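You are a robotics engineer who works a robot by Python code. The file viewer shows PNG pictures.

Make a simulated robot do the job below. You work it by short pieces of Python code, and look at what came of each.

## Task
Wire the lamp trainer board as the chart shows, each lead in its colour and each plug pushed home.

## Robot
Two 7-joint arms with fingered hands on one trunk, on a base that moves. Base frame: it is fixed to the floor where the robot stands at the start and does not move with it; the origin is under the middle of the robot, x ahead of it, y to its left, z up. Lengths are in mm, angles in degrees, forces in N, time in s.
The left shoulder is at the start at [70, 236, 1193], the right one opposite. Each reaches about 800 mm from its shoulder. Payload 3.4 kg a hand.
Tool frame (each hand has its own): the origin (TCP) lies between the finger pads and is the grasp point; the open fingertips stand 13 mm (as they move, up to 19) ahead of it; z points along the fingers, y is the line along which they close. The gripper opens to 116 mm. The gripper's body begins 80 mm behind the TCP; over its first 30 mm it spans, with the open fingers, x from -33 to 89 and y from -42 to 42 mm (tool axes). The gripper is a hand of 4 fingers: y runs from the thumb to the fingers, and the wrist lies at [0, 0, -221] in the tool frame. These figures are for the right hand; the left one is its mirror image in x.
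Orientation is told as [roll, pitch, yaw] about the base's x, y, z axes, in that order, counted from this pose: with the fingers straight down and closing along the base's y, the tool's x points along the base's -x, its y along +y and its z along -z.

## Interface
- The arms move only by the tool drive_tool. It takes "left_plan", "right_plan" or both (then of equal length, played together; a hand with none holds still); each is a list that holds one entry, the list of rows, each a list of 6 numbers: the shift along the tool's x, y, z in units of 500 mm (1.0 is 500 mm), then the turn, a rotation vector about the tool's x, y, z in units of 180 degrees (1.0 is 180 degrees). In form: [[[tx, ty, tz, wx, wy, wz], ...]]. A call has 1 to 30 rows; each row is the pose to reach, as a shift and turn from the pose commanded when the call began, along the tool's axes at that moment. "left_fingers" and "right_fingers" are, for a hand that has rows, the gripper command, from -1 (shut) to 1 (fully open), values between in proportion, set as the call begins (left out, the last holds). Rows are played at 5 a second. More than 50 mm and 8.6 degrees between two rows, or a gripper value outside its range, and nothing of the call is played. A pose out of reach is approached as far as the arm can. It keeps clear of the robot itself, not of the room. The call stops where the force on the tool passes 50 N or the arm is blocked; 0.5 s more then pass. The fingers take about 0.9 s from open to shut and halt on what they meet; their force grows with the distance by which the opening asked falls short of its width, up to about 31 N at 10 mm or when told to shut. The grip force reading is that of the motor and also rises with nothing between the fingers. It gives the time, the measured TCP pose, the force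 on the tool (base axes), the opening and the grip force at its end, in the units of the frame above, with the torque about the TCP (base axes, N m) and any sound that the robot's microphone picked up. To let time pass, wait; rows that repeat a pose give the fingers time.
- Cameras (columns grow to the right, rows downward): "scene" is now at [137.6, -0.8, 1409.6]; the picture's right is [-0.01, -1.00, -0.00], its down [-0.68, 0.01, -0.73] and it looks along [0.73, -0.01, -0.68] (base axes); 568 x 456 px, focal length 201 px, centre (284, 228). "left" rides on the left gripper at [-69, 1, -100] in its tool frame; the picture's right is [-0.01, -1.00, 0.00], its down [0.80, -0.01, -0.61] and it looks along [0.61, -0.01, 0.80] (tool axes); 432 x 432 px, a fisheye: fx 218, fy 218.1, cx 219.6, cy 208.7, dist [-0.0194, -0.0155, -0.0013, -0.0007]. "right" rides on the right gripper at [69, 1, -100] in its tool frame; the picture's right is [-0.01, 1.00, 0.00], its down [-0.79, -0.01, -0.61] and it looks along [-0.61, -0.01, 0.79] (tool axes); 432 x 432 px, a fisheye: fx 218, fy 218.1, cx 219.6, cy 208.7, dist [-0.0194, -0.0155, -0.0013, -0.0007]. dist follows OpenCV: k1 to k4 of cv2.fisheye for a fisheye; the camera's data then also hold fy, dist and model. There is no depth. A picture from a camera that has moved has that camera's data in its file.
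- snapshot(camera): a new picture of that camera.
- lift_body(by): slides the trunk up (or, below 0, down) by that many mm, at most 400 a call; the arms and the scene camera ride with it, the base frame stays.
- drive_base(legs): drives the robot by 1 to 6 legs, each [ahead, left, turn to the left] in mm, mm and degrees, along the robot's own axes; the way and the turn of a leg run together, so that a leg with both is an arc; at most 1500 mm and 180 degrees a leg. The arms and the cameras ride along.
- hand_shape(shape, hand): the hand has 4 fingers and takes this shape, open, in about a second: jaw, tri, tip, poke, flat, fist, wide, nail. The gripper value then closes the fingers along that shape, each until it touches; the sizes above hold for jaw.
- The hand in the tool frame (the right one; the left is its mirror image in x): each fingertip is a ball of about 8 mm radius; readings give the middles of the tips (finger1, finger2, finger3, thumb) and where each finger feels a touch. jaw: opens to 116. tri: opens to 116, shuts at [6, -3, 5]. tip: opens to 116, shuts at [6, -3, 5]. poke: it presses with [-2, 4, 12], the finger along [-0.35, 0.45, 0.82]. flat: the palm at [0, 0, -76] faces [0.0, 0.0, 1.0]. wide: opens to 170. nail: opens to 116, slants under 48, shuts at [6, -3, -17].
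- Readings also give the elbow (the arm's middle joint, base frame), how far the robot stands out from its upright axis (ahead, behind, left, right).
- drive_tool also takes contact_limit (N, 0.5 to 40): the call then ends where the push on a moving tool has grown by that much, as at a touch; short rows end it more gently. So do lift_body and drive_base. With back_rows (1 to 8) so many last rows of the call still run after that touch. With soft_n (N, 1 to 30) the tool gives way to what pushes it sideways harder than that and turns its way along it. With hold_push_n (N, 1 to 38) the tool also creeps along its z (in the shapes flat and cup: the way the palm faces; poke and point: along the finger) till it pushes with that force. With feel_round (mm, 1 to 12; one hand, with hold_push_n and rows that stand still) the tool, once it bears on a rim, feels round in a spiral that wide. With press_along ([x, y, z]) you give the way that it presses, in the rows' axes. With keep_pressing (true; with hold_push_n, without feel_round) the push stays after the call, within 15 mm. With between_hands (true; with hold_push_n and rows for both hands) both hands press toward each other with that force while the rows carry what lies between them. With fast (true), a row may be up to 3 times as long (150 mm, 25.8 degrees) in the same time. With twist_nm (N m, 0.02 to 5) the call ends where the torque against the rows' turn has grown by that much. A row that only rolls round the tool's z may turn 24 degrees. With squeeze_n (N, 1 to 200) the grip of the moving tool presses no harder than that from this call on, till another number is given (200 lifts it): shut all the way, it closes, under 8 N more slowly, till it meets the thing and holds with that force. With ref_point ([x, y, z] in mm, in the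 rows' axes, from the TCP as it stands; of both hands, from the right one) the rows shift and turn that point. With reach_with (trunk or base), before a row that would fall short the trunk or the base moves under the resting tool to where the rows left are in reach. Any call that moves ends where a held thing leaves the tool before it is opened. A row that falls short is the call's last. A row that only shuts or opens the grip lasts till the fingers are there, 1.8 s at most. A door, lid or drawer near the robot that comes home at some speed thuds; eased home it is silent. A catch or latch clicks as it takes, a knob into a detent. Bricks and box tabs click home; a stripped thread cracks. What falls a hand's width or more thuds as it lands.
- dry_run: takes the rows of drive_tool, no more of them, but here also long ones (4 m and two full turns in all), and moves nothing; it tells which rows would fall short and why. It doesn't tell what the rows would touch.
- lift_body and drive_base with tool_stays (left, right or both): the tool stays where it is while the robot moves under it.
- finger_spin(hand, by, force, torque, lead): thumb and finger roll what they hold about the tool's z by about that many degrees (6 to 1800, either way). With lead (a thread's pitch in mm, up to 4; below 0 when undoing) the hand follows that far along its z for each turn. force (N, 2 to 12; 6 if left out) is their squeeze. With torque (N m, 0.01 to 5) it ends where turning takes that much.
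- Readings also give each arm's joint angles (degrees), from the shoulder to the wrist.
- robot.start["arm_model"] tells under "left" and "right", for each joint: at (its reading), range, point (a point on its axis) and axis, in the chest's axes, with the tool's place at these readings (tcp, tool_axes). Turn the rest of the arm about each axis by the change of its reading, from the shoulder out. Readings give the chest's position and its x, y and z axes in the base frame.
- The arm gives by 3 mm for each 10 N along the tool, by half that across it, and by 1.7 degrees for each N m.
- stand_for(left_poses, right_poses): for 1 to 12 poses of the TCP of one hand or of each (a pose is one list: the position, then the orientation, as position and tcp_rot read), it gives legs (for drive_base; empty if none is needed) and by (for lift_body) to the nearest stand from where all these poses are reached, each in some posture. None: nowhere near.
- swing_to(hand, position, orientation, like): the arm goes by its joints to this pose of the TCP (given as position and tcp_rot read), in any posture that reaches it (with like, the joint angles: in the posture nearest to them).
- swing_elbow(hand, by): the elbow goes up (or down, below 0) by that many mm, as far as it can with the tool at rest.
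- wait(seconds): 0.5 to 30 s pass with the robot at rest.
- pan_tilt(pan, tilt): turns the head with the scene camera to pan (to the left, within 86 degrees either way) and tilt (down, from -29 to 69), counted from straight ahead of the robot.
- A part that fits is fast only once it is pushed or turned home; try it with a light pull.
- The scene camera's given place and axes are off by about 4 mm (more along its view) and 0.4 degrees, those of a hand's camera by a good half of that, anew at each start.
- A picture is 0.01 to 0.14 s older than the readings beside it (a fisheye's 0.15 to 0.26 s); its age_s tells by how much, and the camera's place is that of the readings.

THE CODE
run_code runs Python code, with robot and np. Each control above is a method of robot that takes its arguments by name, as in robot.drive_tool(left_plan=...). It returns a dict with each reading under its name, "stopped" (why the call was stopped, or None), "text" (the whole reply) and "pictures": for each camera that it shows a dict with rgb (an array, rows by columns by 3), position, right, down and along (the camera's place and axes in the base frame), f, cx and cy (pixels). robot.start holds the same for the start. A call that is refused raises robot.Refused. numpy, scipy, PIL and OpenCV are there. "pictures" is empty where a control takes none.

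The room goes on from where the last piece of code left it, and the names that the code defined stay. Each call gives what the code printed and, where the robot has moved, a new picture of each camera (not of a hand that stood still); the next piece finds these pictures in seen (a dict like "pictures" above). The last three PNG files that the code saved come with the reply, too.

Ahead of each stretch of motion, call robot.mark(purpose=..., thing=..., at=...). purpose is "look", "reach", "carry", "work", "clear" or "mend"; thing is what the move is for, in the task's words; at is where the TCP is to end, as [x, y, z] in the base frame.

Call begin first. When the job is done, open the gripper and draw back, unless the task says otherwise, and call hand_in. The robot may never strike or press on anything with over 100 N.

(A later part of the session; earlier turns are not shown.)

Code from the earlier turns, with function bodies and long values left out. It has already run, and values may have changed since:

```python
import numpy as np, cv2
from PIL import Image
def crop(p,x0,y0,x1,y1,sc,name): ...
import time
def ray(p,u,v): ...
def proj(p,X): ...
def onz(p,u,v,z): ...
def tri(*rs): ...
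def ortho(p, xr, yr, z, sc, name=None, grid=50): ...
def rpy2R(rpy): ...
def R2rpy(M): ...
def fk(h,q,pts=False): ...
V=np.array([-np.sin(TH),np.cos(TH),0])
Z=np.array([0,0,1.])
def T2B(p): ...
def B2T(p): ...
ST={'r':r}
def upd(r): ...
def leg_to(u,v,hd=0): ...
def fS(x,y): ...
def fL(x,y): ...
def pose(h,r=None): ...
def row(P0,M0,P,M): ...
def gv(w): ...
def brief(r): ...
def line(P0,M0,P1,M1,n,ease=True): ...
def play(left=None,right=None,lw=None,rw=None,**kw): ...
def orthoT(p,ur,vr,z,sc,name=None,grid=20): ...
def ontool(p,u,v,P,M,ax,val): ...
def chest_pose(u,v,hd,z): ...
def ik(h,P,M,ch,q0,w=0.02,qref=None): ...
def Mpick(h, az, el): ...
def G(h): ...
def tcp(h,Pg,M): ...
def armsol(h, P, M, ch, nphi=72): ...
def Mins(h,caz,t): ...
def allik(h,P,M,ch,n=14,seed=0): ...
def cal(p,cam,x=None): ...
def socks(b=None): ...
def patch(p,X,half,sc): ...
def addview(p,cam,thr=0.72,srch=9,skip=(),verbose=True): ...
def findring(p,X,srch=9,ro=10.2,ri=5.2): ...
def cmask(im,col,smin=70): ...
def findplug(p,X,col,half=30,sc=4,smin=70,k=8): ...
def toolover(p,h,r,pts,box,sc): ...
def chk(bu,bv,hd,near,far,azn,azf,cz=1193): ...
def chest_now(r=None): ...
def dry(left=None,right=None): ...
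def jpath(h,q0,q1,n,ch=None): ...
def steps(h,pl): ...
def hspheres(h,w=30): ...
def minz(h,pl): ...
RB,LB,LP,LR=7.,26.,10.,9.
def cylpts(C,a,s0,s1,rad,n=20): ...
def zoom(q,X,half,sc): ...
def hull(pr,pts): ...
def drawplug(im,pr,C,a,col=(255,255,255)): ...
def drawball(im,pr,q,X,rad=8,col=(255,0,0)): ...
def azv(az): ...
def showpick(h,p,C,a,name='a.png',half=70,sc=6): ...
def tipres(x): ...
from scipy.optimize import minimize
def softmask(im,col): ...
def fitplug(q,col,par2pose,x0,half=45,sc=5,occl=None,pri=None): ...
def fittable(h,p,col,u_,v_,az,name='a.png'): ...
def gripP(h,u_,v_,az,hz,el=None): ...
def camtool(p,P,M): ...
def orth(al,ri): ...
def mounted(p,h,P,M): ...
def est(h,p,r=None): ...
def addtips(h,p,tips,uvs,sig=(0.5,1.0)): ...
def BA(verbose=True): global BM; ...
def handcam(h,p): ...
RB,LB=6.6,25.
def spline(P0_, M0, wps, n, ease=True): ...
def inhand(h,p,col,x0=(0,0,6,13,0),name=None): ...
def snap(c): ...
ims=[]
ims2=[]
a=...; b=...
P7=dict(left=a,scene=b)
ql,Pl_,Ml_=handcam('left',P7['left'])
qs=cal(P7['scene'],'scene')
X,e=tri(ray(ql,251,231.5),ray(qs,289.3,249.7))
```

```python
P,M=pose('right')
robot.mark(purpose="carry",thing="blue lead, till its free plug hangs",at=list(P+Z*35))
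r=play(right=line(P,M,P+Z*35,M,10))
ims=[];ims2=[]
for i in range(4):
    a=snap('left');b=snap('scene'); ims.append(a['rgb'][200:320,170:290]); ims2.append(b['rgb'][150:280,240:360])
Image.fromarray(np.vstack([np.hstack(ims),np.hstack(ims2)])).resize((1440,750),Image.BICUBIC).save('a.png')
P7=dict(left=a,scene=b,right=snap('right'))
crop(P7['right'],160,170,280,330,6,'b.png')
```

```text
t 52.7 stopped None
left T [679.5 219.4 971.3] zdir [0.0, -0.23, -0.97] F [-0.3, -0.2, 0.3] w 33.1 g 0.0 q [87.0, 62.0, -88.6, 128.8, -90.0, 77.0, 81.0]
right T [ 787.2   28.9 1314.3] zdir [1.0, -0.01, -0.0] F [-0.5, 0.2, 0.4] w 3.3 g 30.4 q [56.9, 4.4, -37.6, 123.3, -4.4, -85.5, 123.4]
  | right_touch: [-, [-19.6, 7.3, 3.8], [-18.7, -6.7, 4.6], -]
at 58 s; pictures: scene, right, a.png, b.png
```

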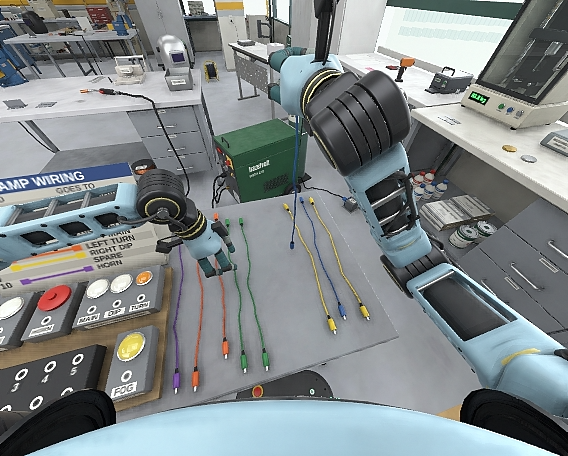

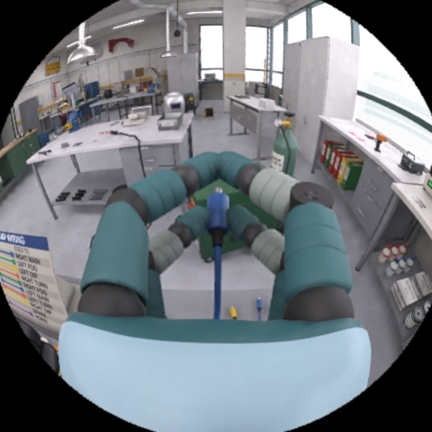

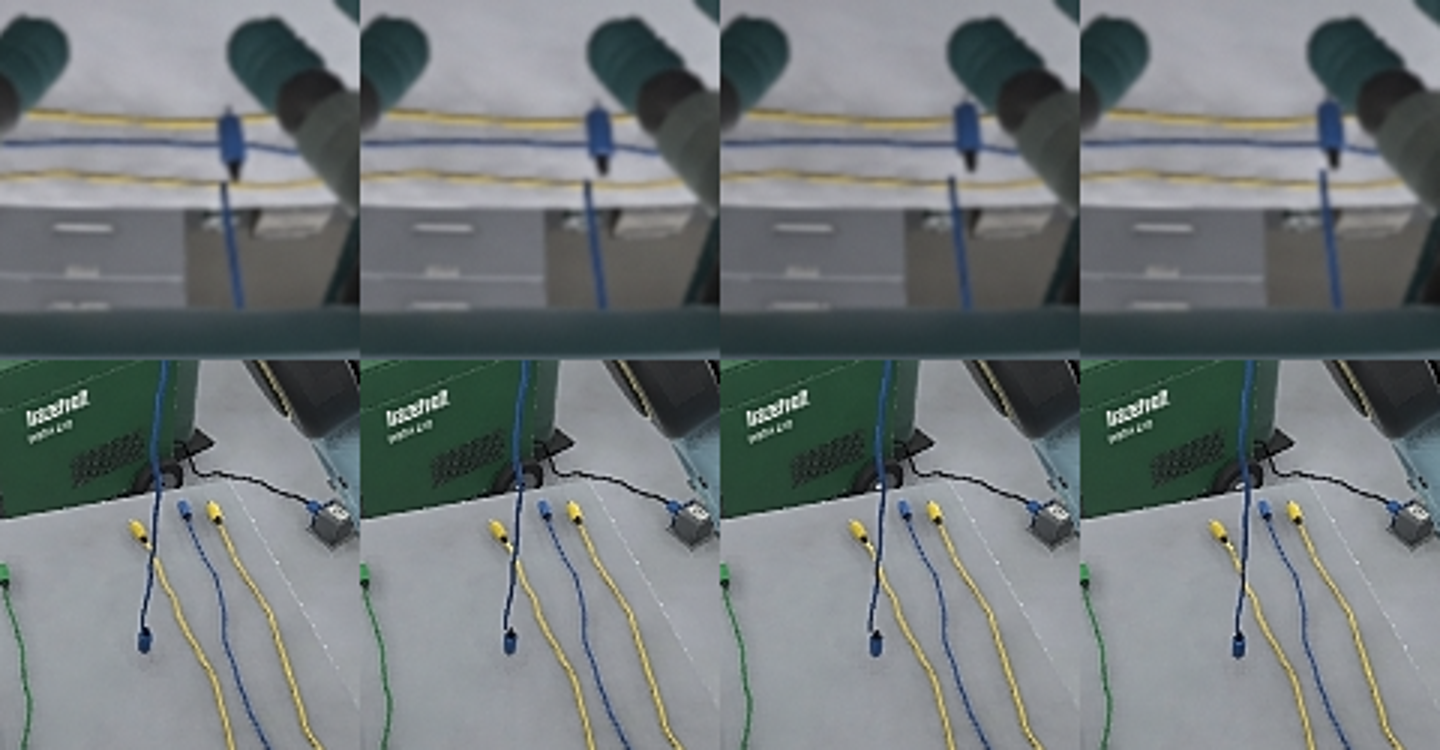

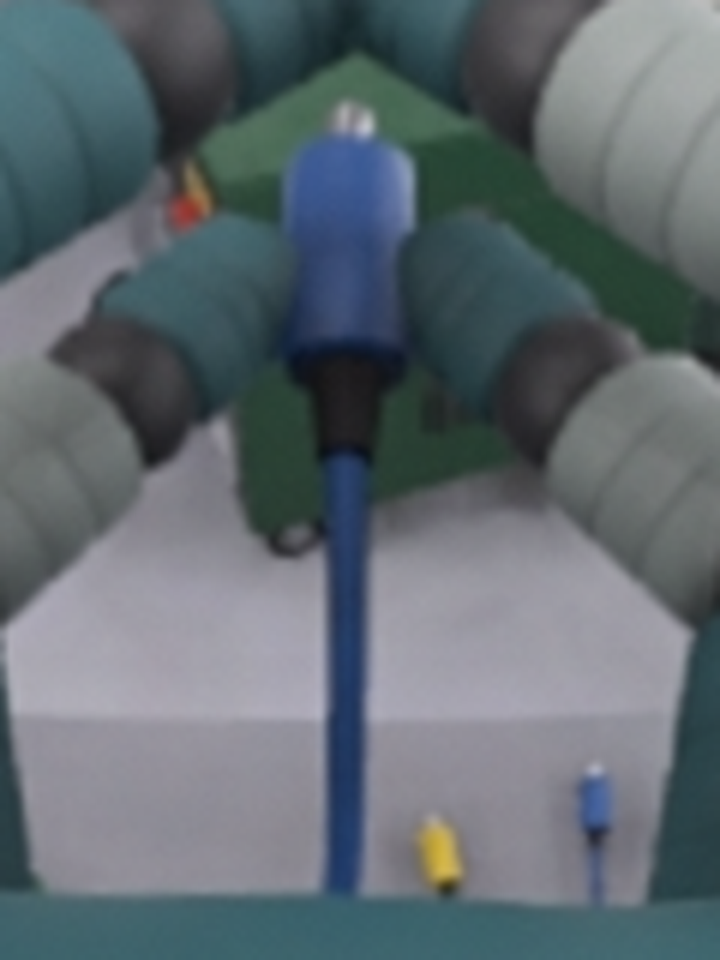

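```python
def blob(p,X,col,half=14):
    im,pr=zoom(p,X,half,6); v=softmask(im,col); m=(v>0.5*(np.percentile(v,99)+np.median(v))).astype(np.uint8)
    d=np.linalg.norm(X-p['position']); k=max(3,int(8.0*p['f']/d*6))
    m=cv2.morphologyEx(m,cv2.MORPH_OPEN,cv2.getStructuringElement(cv2.MORPH_ELLIPSE,(k,k)))
    n,lab,st,ce=cv2.connectedComponentsWithStats(m)
    if n<2: return None
    i=1+np.argmax(st[1:,4]); return proj(p,X)+(ce[i]-pr(X))/6
X0=T2B([724,28,890]); o=[]
for i in range(4):
    a=snap('left');b=snap('scene'); ql,_,_=handcam('left',a); qs=cal(b,'scene')
    X,e=tri(ray(ql,*blob(ql,X0,'blue',18)),ray(qs,*blob(qs,X0,'blue',10))); print(B2T(X),e); o.append(X)
XH=np.mean(o,0)
Ml=Mins('left',90,14); P,M=pose('left'); Pl=tcp('left',XH+Z*6+V*35,Ml)
robot.mark(purpose="reach",thing="hanging plug of the blue lead",at=list(Pl-V*35))
pll=spline(P,M,[(Pl+V*50+Z*22,Ml),(Pl,Ml)],9); print(steps('left',pll),minz('left',pll))
r=play(left=pll)
```

```text
[731.2  27.  888.1] [0.9, 0.9]
[731.1  27.1 888.2] [1.0, 1.0]
[731.1  27.  888.2] [0.9, 0.9]
[731.2  27.  888.1] [1.0, 1.0]
(np.float64(20.74640608230255), np.float64(0.17395143877759892)) [97, 87, 78, 68, 58, 49, 41, 34, 28]
t 62.3 stopped None
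left T [729.1  83.7 895.6] zdir [0.0, -0.24, -0.97] F [0.0, -0.5, 1.1] w 33.7 g 0.1 q [80.4, 30.6, -93.4, 98.7, -98.0, 69.2, 83.3]
right T [ 787.6   28.5 1313.9] zdir [1.0, -0.01, -0.0] F [-0.1, -0.3, -0.7] w 3.3 g 31.0 q [57.0, 4.6, -37.7, 123.4, -4.3, -85.6, 123.6]
  | right_touch: [-, [-18.4, 6.7, 3.9], [-19.1, -6.8, 3.7], -]
at 63 s; pictures: scene, right, left
```

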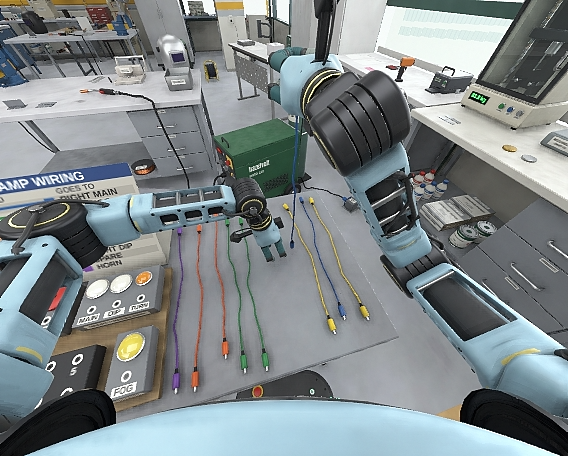

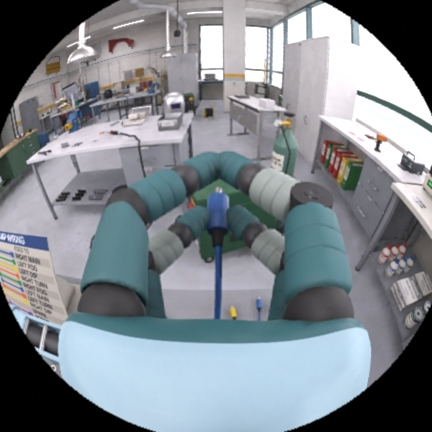

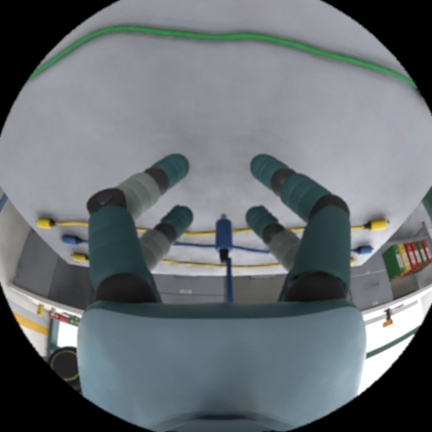

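```python
P8=dict(left=snap('left'),scene=snap('scene'))
q=cal(mounted(P8['left'],'left',np.zeros(3),np.eye(3)),'left')
im,pr=zoom(q,np.array([0,0,5.]),70,8)
tips=[(-19,24.85,5),(-19,-24.85,5),(19,24.85,5),(19,-24.85,5)]
for t in tips: drawball(im,pr,q,np.array(t),7.5)
print([ (proj(q,np.array(t)).round(1).tolist(),pr(np.array(t)).round().tolist()) for t in tips]); print(ST['r']['left_fingertips'])
Image.fromarray(im).save('a.png')
crop(P8['scene'],255,215,315,275,14,'b.png')
```

```text
[([174.1, 167.6], [208.0, 332.0]), ([262.4, 167.9], [915.0, 335.0]), ([180.5, 219.5], [259.0, 747.0]), ([255.7, 219.8], [861.0, 750.0])]
[[-18.6, 25.1, 4.8], [18.8, 25.0, 4.8], [18.8, -25.7, 4.5], [-19.1, -24.5, 4.8]]
at 65 s; pictures: a.png, b.png
```

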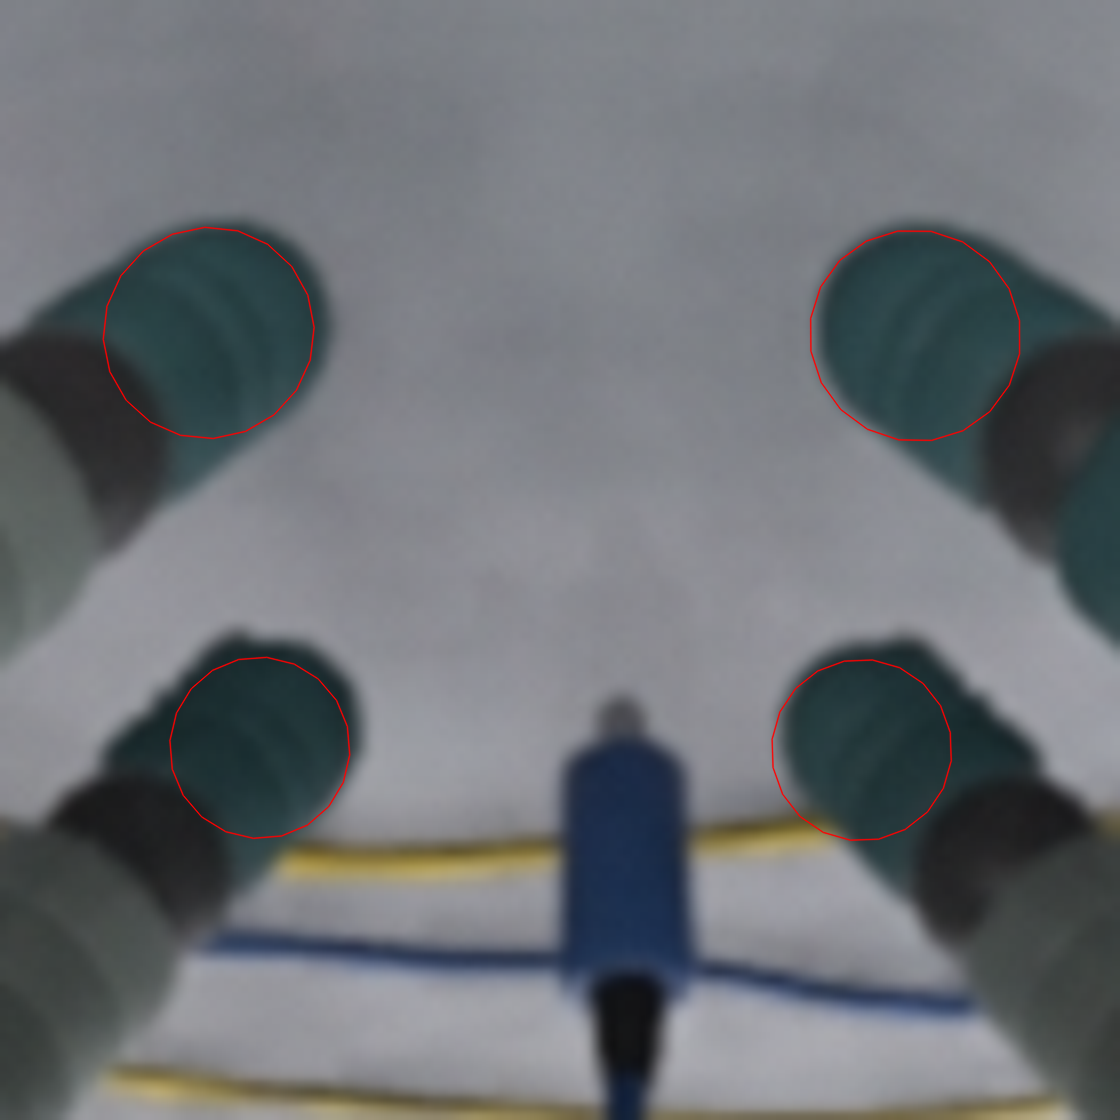

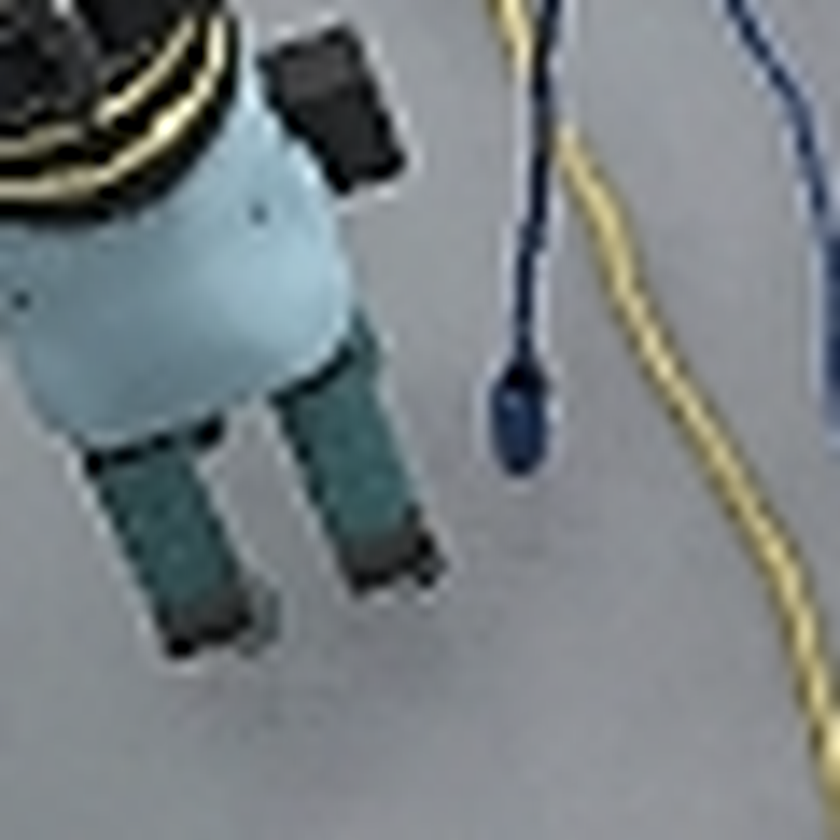

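```python
addtips('left',P8['left'],tips,[(175.8,166.6),(263.4,166.7),(182,218),(257.1,218.1)])
so=BA()
def conepts(C,a,s0,s1,r0,r1): return np.vstack([cylpts(C,a,s0,s0,r0)[:20],cylpts(C,a,s1,s1,r1)[:20]])
def drawplug(im,pr,C,a,col=(255,255,255)):
    for pts in(cylpts(C,a,-LB/2,LB/2,RB),cylpts(C,a,LB/2,LB/2+LP,2.3),conepts(C,a,-LB/2,-LB/2-LR,4,2.8)):
        cv2.polylines(im,[hull(pr,pts)],True,col,1,cv2.LINE_AA,4)
def prepfit(q,col,C,a,half,sc):
    im,pr=zoom(q,C,half,sc); f=im.astype(np.float32)
    R_,G_,B_=f[...,0],f[...,1],f[...,2]
    v={'blue':B_-R_-1.6*np.maximum(0,G_-R_-0.45*(B_-R_))*2,'green':G_-np.maximum(R_,B_),'yellow':np.minimum(R_,G_)-B_,'orange':R_-G_,'purple':np.minimum(R_,B_)-G_}[col]
    m=np.zeros(v.shape,np.uint8); cv2.fillConvexPoly(m,hull(pr,cylpts(C,a,-LB/2,LB/2,RB+3)),1,8,4)
    hi=np.percentile(v[m>0],70); lo=np.clip(np.median(v),0,0.3*hi)
    wb=np.clip((v-lo)/(hi-lo),0,1)-0.5
    br=f.max(2); m2=np.zeros(v.shape,np.uint8); cv2.fillConvexPoly(m2,hull(pr,cylpts(C,a,-LB/2-LR-3,-LB/2+3,7)),1,8,4)
    d0=np.percentile(br[m2>0],4); d1=np.percentile(br[(m>0)&(wb>0.3)],25)
    wd=np.clip((d1-br)/max(d1-d0,12),0,1)-0.5
    return dict(im=im,pr=pr,wb=wb,wd=wd)
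def score(F,C,a):
    m=np.zeros(F['wb'].shape,np.uint8); m2=m.copy()
    cv2.fillConvexPoly(m,hull(F['pr'],cylpts(C,a,-LB/2,LB/2,RB)),255,8,4)
    cv2.fillConvexPoly(m2,hull(F['pr'],conepts(C,a,-LB/2,-LB/2-LR,4,2.8)),255,8,4)
    m[m2>0]=0
    return (float(F['wb'][m>0].sum())+0.8*float(F['wd'][m2>0].sum()))
def fitN(qs,col,par2pose,x0,pri=None,step=2.5):
    C,a=par2pose(np.array(x0,float)); Fs=[]
    for q in qs:
        d=np.linalg.norm(C-q['position']); half=int(np.clip(36*q['f']/d,14,60)); Fs.append(prepfit(q,col,C,a,half,8))
    def f(x):
        C,a=par2pose(x); return -sum(score(F,C,a) for F in Fs)+(0 if pri is None else pri(x))
    best=None
    for k in range(4):
        xx=np.array(x0,float) if best is None else best.x
        so=minimize(f,xx,method='Nelder-Mead',options=dict(initial_simplex=np.vstack([xx,xx+np.eye(len(xx))*[step,step,-step/2,step/3][k]]),xatol=0.03,fatol=1))
        if best is None or so.fun<best.fun: best=so
    C,a=par2pose(best.x); ims=[]
    for F in Fs:
        im=F['im'].copy(); drawplug(im,F['pr'],C,a); ims.append(cv2.resize(im,(640,640)))
    return best.x,np.hstack(ims)
def hangfit(h,ph,ps,col,X0,name='a.png'):
    q,P,M=handcam(h,ph); qs=cal(ps,'scene')
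    X,e=tri(ray(q,*blob(q,X0,col,26)),ray(qs,*blob(qs,X0,col,10)))
    x,im=fitN([q,qs],col,lambda x:(T2B(x),-Z),B2T(X))
    if name: Image.fromarray(im).save(name)
    print('blob',B2T(X),e,'fit',x,'grip now',B2T(P+M@G(h))); return T2B(x),P,M
X,P,M=hangfit('left',P8['left'],P8['scene'],'blue',XH)
q,_,_=handcam('left',P7['left']); q2,_,_=handcam('left',P8['left'])
x,im=fitN([q2],'blue',lambda x:(T2B(x),-Z),B2T(X)); print('left only',x); Image.fromarray(im).save('b.png')
```

```text
rms 0.3178578482477623 BM [502.0, 648.0, 0.31, 900.04, 50.0, 57.99, 163.85, 95.04, 55.0, 205.07, 0.0, 0.01, 0.01]
scene [-2.23, 1.63, 0.72, -0.37, -0.04, 0.08]
left [0.05, 0.41, -6.14, 0.05, -0.06, 0.17]
right [1.36, -1.1, 0.87, -0.32, -0.23, -0.28]
blob [734.1  28.5 885.4] [1.2, 1.2] fit [735.1  27.  887.1] grip now [729.2  63.1 895.4]
left only [735.4  18.8 882.4]
at 65 s; pictures: a.png, b.png
```

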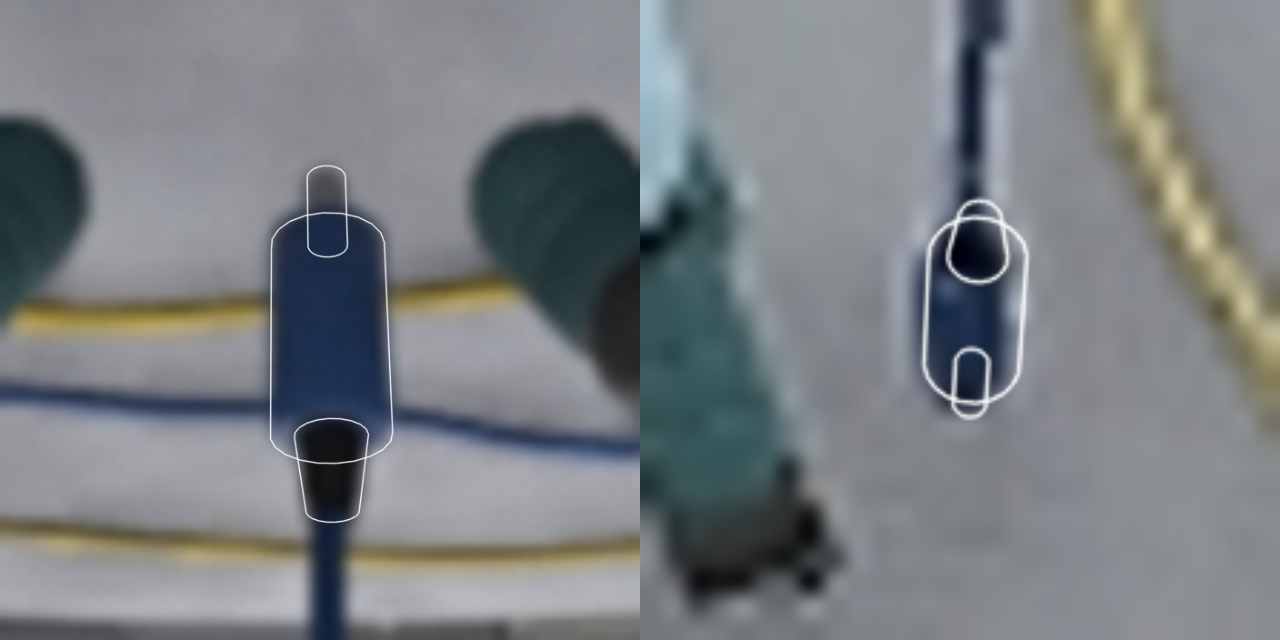

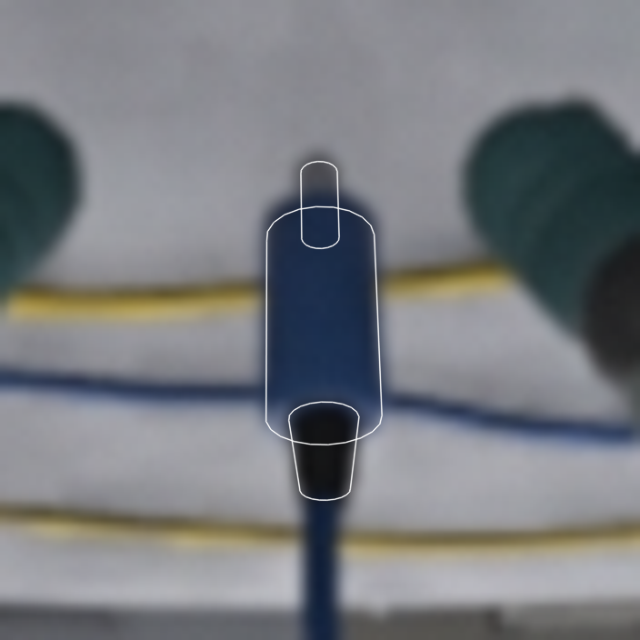

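```python
def shift(h,d,n,w=None,ease=True,**kw):
    P,M=pose(h); return play(**{h:line(P,M,P+d,M,n,ease),h[0]+'w':w},**kw)
d=T2B([733.5,27.5,887+6.3])-(P+M@G('left')); print(B2T(d))
r=shift('left',d,6)
P9=dict(left=snap('left'),scene=snap('scene'))
crop(P9['scene'],255,215,315,275,10,'b.png')
X,P,M=hangfit('left',P9['left'],P9['scene'],'blue',X)
```

```text
[  4.3 -35.6  -2.1]
t 66.3 stopped None
left T [737.3  46.8 892.3] zdir [0.0, -0.24, -0.97] F [0.3, -1.0, 0.0] w 33.7 g 0.0 q [80.0, 23.0, -93.0, 90.5, -97.7, 69.3, 82.6]
right T [ 787.8   28.2 1313.8] zdir [1.0, -0.01, -0.0] F [-0.1, 0.3, 0.1] w 3.3 g 31.0 q [57.0, 4.6, -37.7, 123.4, -4.3, -85.6, 123.6]
  | right_touch: [-, [-19.7, 7.3, 3.2], [-18.7, -6.7, 4.0], -]
Traceback (most recent call last):
  File "code40", line 8, in <module>
    X,P,M=hangfit('left',P9['left'],P9['scene'],'blue',X)
          ~~~~~~~^^^^^^^^^^^^^^^^^^^^^^^^^^^^^^^^^^^^^^^^
  File "code39", line 42, in hangfit
    X,e=tri(ray(q,*blob(q,X0,col,26)),ray(qs,*blob(qs,X0,col,10)))
                                      ~~~^^^^^^^^^^^^^^^^^^^^^^^^
TypeError: Value after * must be an iterable, not NoneType
at 66 s; pictures: scene, right, left, b.png
```

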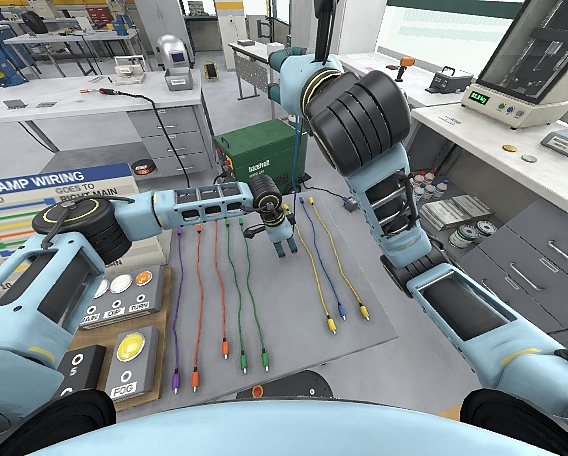

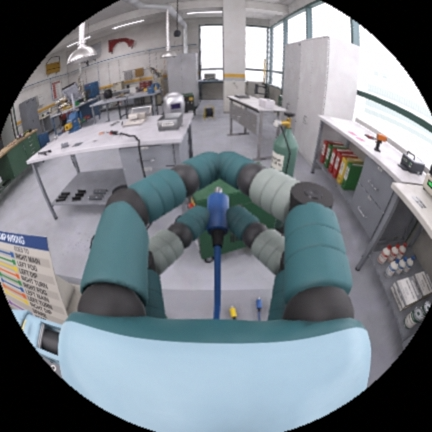

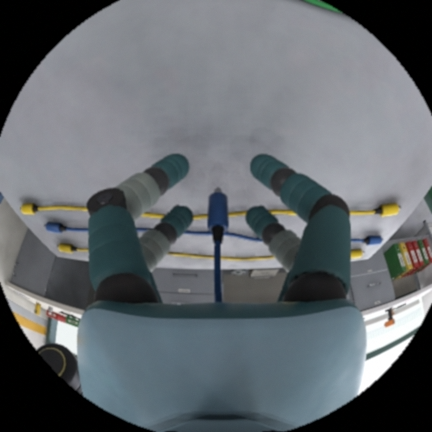

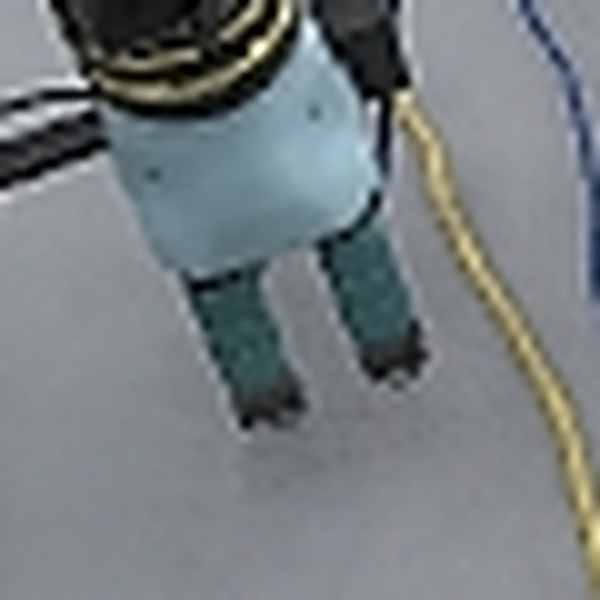

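```python
q,P,M=handcam('left',P9['left']); g=P+M@G('left')
zc=g[2]-6.3
x,im=fitN([q],'blue',lambda x:(T2B([x[0],x[1],zc]),-Z),B2T(g)[:2]); print(x,B2T(g)); 
x2,im2=fitN([q],'blue',lambda x:(T2B(x),-Z),B2T(g-Z*6)); print(x2); Image.fromarray(np.hstack([im,im2])).save('a.png')
```

```text
[735.7  23.8] [736.7  27.1 891.9]
[735.7  20.7 883.2]
at 66 s; pictures: a.png
```

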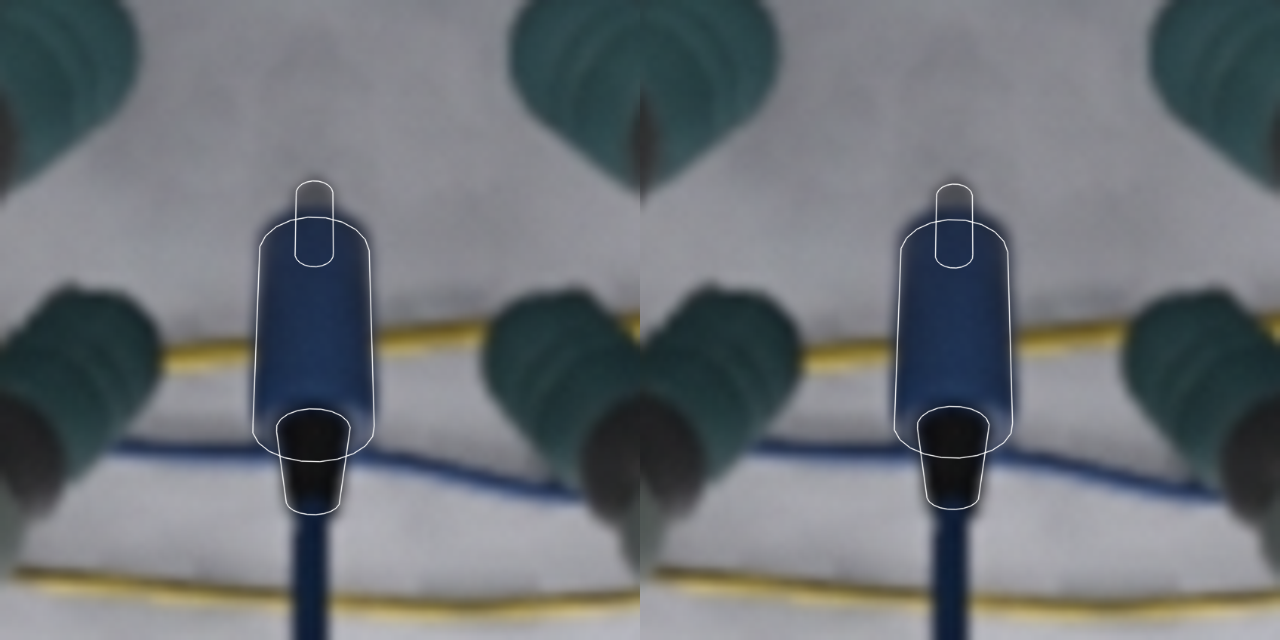

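```python
P,M=pose('left')
r=play(left=[(P-V*1.2,M)]*4,lw=0); print(r['left_fingertips'])
P10=dict(left=snap('left'),right=snap('right'))
Image.fromarray(np.hstack([P10['left']['rgb'][150:270,170:270],P10['right']['rgb'][150:270,170:270]])).resize((1400,840),Image.BICUBIC).save('a.png')
```

```text
t 67.7 stopped None
left T [736.5  46.2 891.3] zdir [0.0, -0.24, -0.97] F [0.0, -0.2, 0.8] w 0.5 g 6.3 q [80.0, 22.8, -93.0, 90.4, -97.8, 69.3, 82.7]
right T [ 787.6   28.2 1313.8] zdir [1.0, -0.0, -0.0] F [0.3, 0.0, 0.6] w 3.3 g 30.9 q [57.0, 4.6, -37.7, 123.4, -4.3, -85.6, 123.6]
  | left_touch: [-, [16.7, 6.8, 4.6], [17.5, -6.5, 5.2], -]
  | right_touch: [-, [-18.9, 6.9, 4.7], [-18.2, -6.9, 4.8], -]
[[-19.9, 8.8, 4.7], [18.7, 14.0, 4.4], [19.1, -13.6, 5.0], [-19.7, -6.8, 5.0]]
at 68 s; pictures: scene, right, left, a.png
```

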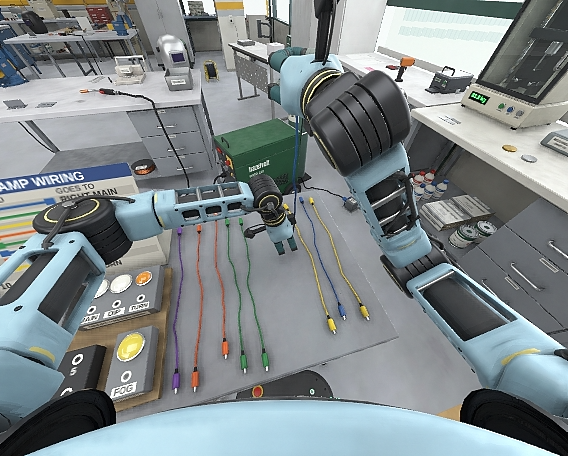

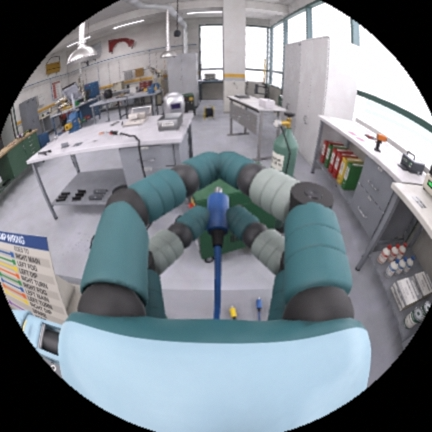

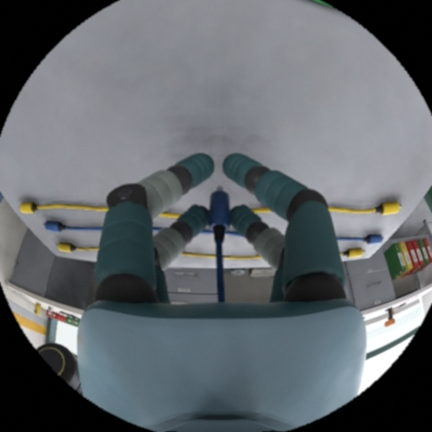

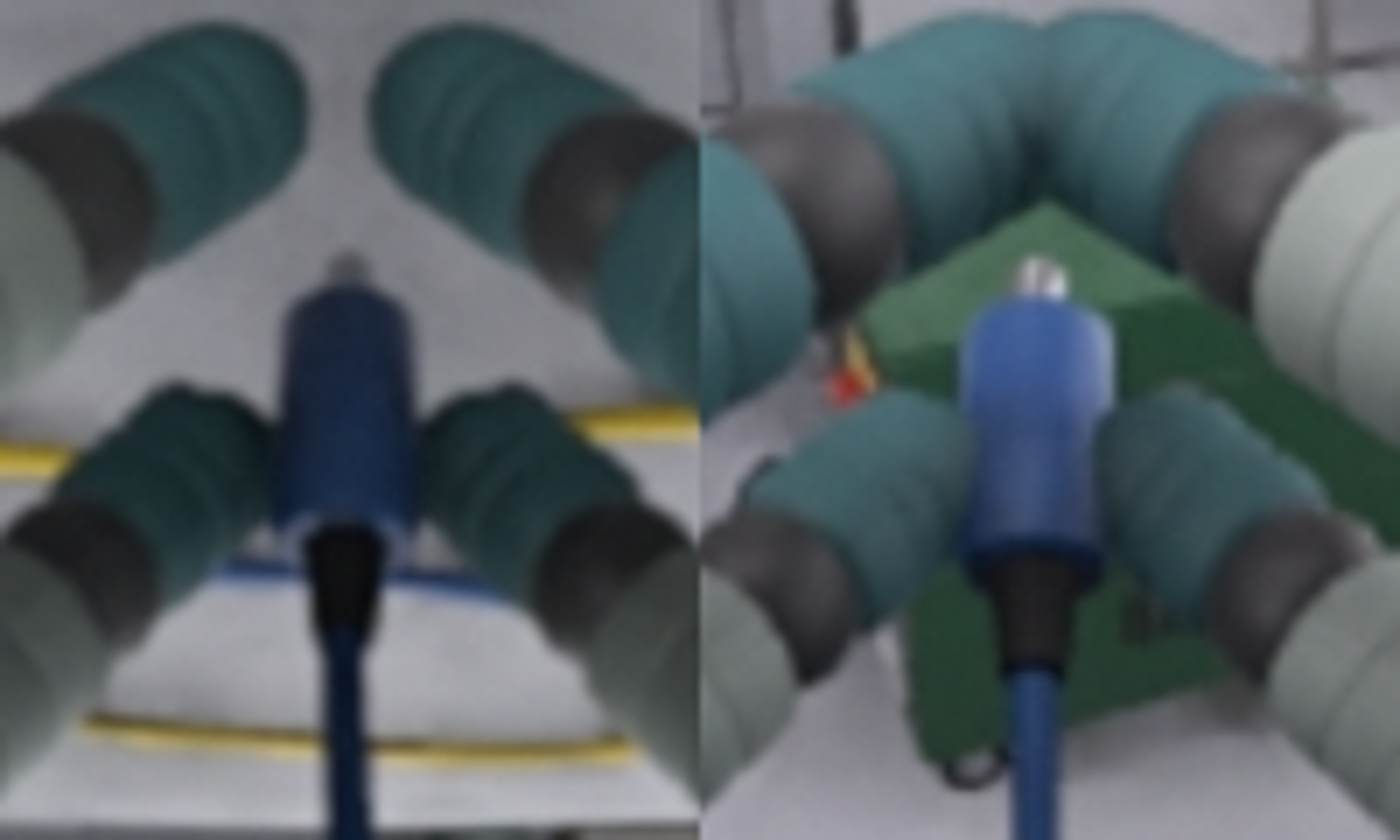

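```python
r=upd(robot.wait(seconds=0.6)); brief(r); print(r['left_fingertips'])
P10=dict(left=snap('left'),right=snap('right'))
Image.fromarray(np.hstack([P10['left']['rgb'][150:270,170:270],P10['right']['rgb'][150:270,170:270]])).resize((1400,840),Image.BICUBIC).save('a.png')
```

```text
t 68.3 stopped None
left T [736.5  46.3 891.3] zdir [0.0, -0.24, -0.97] F [0.7, -0.6, 0.1] w 1.4 g 30.7 q [80.0, 22.8, -93.0, 90.4, -97.8, 69.3, 82.7]
right T [ 787.7   28.2 1313.8] zdir [1.0, -0.01, -0.0] F [-0.5, -0.3, -0.6] w 3.3 g 30.6 q [57.0, 4.6, -37.7, 123.4, -4.3, -85.6, 123.6]
  | left_touch: [-, [18.4, 7.3, 4.2], [17.5, -5.5, 3.4], -]
  | right_touch: [-, [-19.3, 6.9, 4.1], [-18.8, -7.2, 4.4], -]
[[-18.7, 5.9, 4.1], [18.6, 11.2, 4.0], [18.8, -11.0, 3.9], [-18.3, -3.1, 3.1]]
at 68 s; pictures: scene, a.png
```

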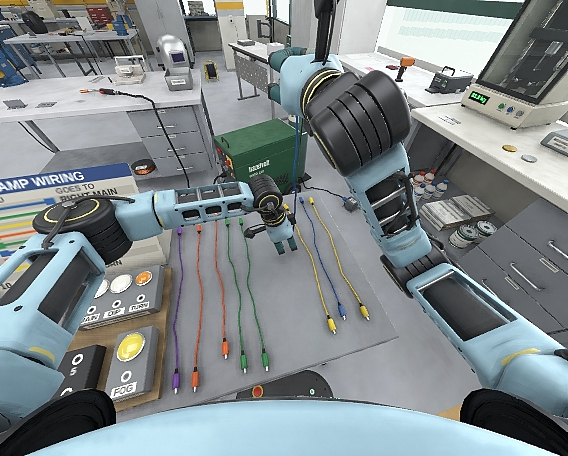

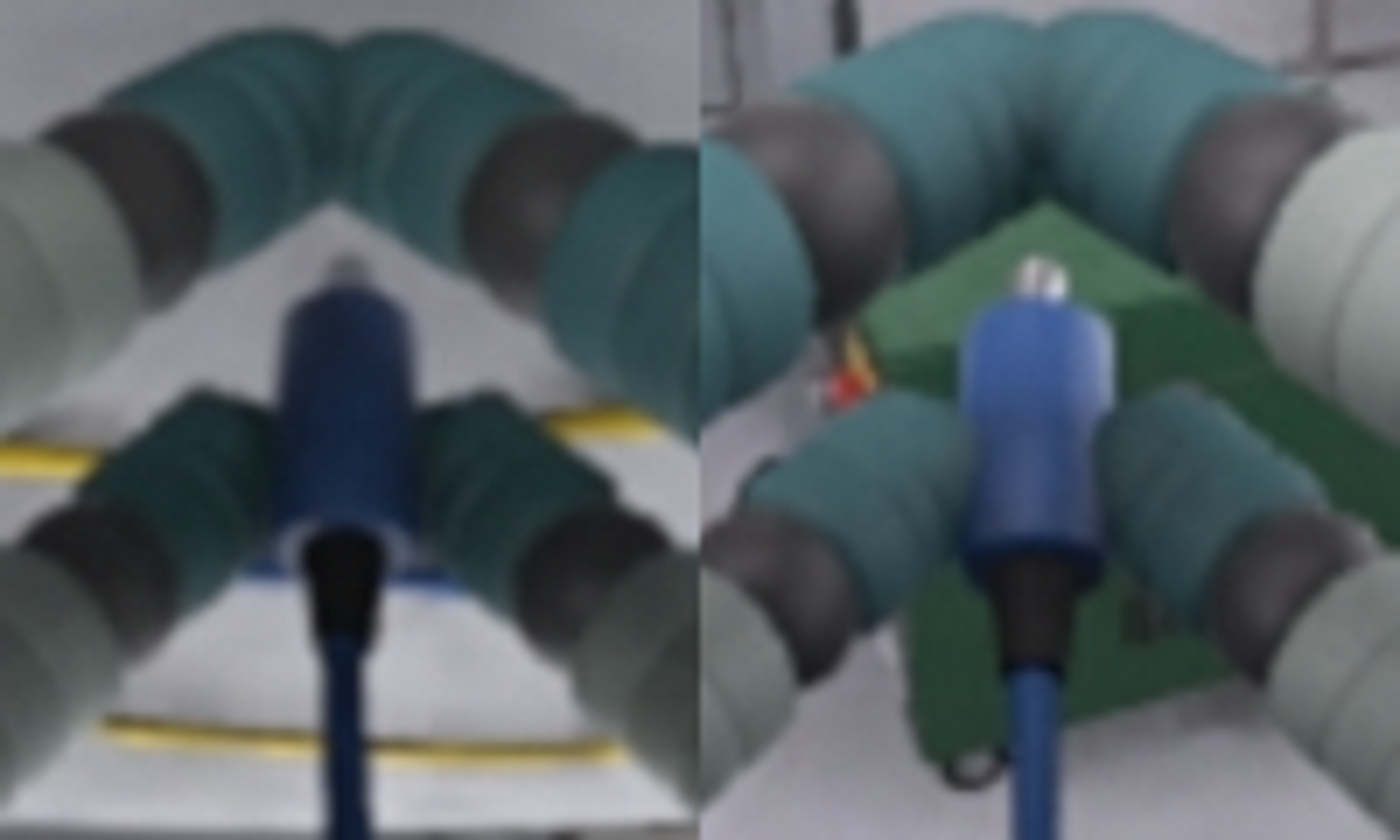

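```python
Mr=Mins('right',-15,13); Pr=tcp('right',T2B([660,60,1090]),Mr)
Ml=Mins('left',80,14); Pl=tcp('left',T2B([660,330,1090]),Ml)
plr=line(*pose('right'),Pr,Mr,17); pll=line(*pose('left'),Pl,Ml,17)
print(steps('right',plr),steps('left',pll)); dry(left=pll,right=plr)
def gap(pll,plr):
    cl,rl=hspheres('left',10);cr,rr=hspheres('right',10);o=[];L_=[]
    for (P1_,M1_),(P2_,M2_) in zip(pll,plr):
        a=P1_+cl@M1_.T;b=P2_+cr@M2_.T
        o.append(round(float((np.linalg.norm(a[:,None]-b[None],axis=2)-rl[:,None]-rr[None]).min())))
        L_.append(round(float(np.linalg.norm(P1_+M1_@G('left')-P2_-M2_@G('right')))))
    return o,L_
print(gap(pll,plr))
```

```text
(np.float64(18.34914536979037), np.float64(7.623179138298574)) (np.float64(27.171867280229062), np.float64(0.736597287160995))
every row is in reach
left fingertips at the last pose, as now bent (base frame): [[743.0, 128.0, 1083.0], [721.0, 99.0, 1092.0], [740.0, 88.0, 1092.0], [751.0, 124.0, 1084.0]]
right fingertips at the last pose, as now bent (base frame): [[672.0, -187.0, 1083.0], [637.0, -171.0, 1090.0], [650.0, -152.0, 1090.0], [677.0, -179.0, 1084.0]]
([122, 112, 101, 92, 86, 86, 92, 103, 120, 140, 154, 170, 183, 194, 204, 214, 222], [393, 374, 353, 331, 307, 285, 264, 246, 233, 224, 222, 224, 231, 240, 251, 261, 270])
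at 68 s; pictures: scene
```

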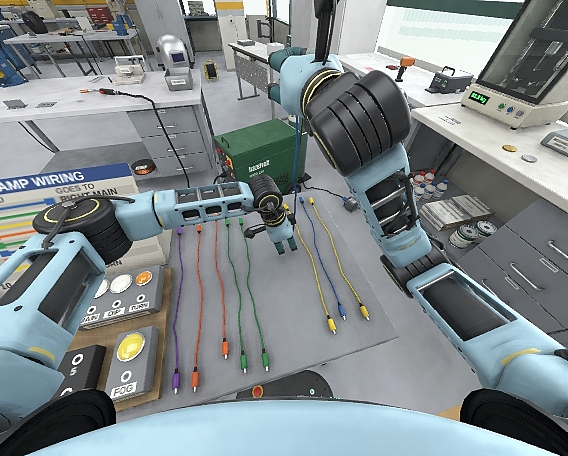

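```python
robot.mark(purpose="carry",thing="blue lead to fuse 1 and right main",at=list(Pr))
r=play(left=pll,right=plr)
```

```text
t 73.0 stopped None
left T [ 662.7  348.3 1093.1] zdir [-0.05, -0.24, -0.97] F [-0.2, -0.8, 0.2] w 0.5 g 31.0 q [77.2, 87.2, -54.2, 130.7, -66.0, 96.8, 52.6]
right T [ 680.    54.9 1090.9] zdir [-0.22, 0.05, -0.97] F [0.4, 0.8, 1.4] w 3.1 g 31.0 q [90.0, 12.7, -71.0, 81.9, 100.3, -113.0, 163.7]
  | right_touch: [-, [-18.8, 5.8, 3.9], [-19.2, -7.4, 4.1], -]
at 73 s; pictures: scene, right, left
```

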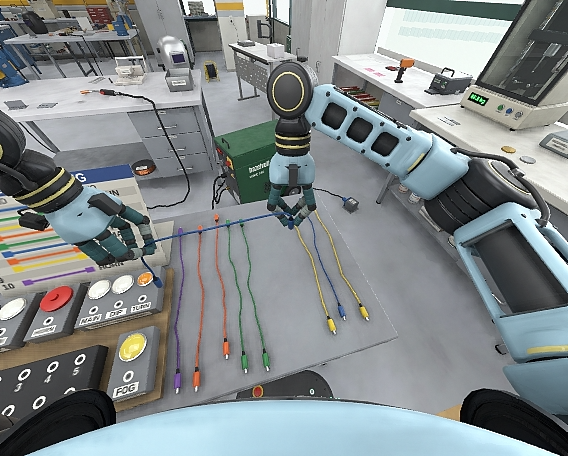

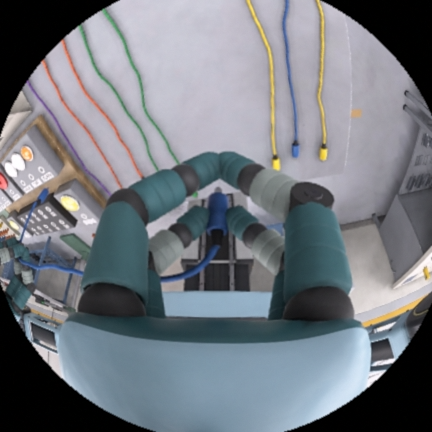

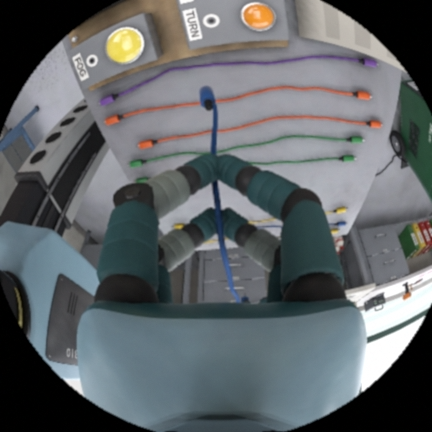

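```python
print(r['text'][-600:])
r=upd(robot.wait(seconds=3)); brief(r)
P11=dict(left=snap('left'),right=snap('right'),scene=snap('scene'))
crop(P11['scene'],60,160,340,320,5,'a.png'); crop(P11['left'],120,60,320,330,4,'b.png'); crop(P11['right'],0,150,280,330,5,'c.png')
```

```text
], [18.8, -4.4, 2.2]]
right_touch: [-, [-18.8, 5.8, 3.9], [-19.2, -7.4, 4.1], -]
right_joint angles: [90.0, 12.7, -71.0, 81.9, 100.3, -113.0, 163.7]
right_elbow: [446.3, -338.0, 1210.7]
left joints allow a turn about the tool's z of: [220.0, -120.0]
right joints allow a turn about the tool's z of: [10.0, -330.0]
trunk travel left (down, up): [-701.0, 239.0]
robot x, y, heading: [309.5, 69.2, -34.1]
stands out: [547.0, 263.0, 576.0, 338.0]
chest position: [314.4, 74.8, 1200.8]
chest axes: [[0.8291, -0.5592, -0.0025], [0.5592, 0.8291, -0.0013], [0.0028, -0.0003, 1.0]]
head pan, tilt: [0.0, 50.0]
t 79.4 stopped None
left T [ 662.6  348.3 1093.1] zdir [-0.05, -0.24, -0.97] F [0.2, -0.6, 0.4] w 0.5 g 31.2 q [77.2, 87.2, -54.2, 130.7, -66.0, 96.8, 52.6]
right T [ 679.9   54.8 1090.9] zdir [-0.22, 0.05, -0.97] F [0.1, 0.8, -0.4] w 3.1 g 30.4 q [90.0, 12.7, -71.0, 81.9, 100.3, -113.0, 163.7]
  | right_touch: [-, [-19.1, 6.3, 4.1], [-18.8, -6.5, 4.1], -]
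at 81 s; pictures: scene, a.png, b.png, c.png
```

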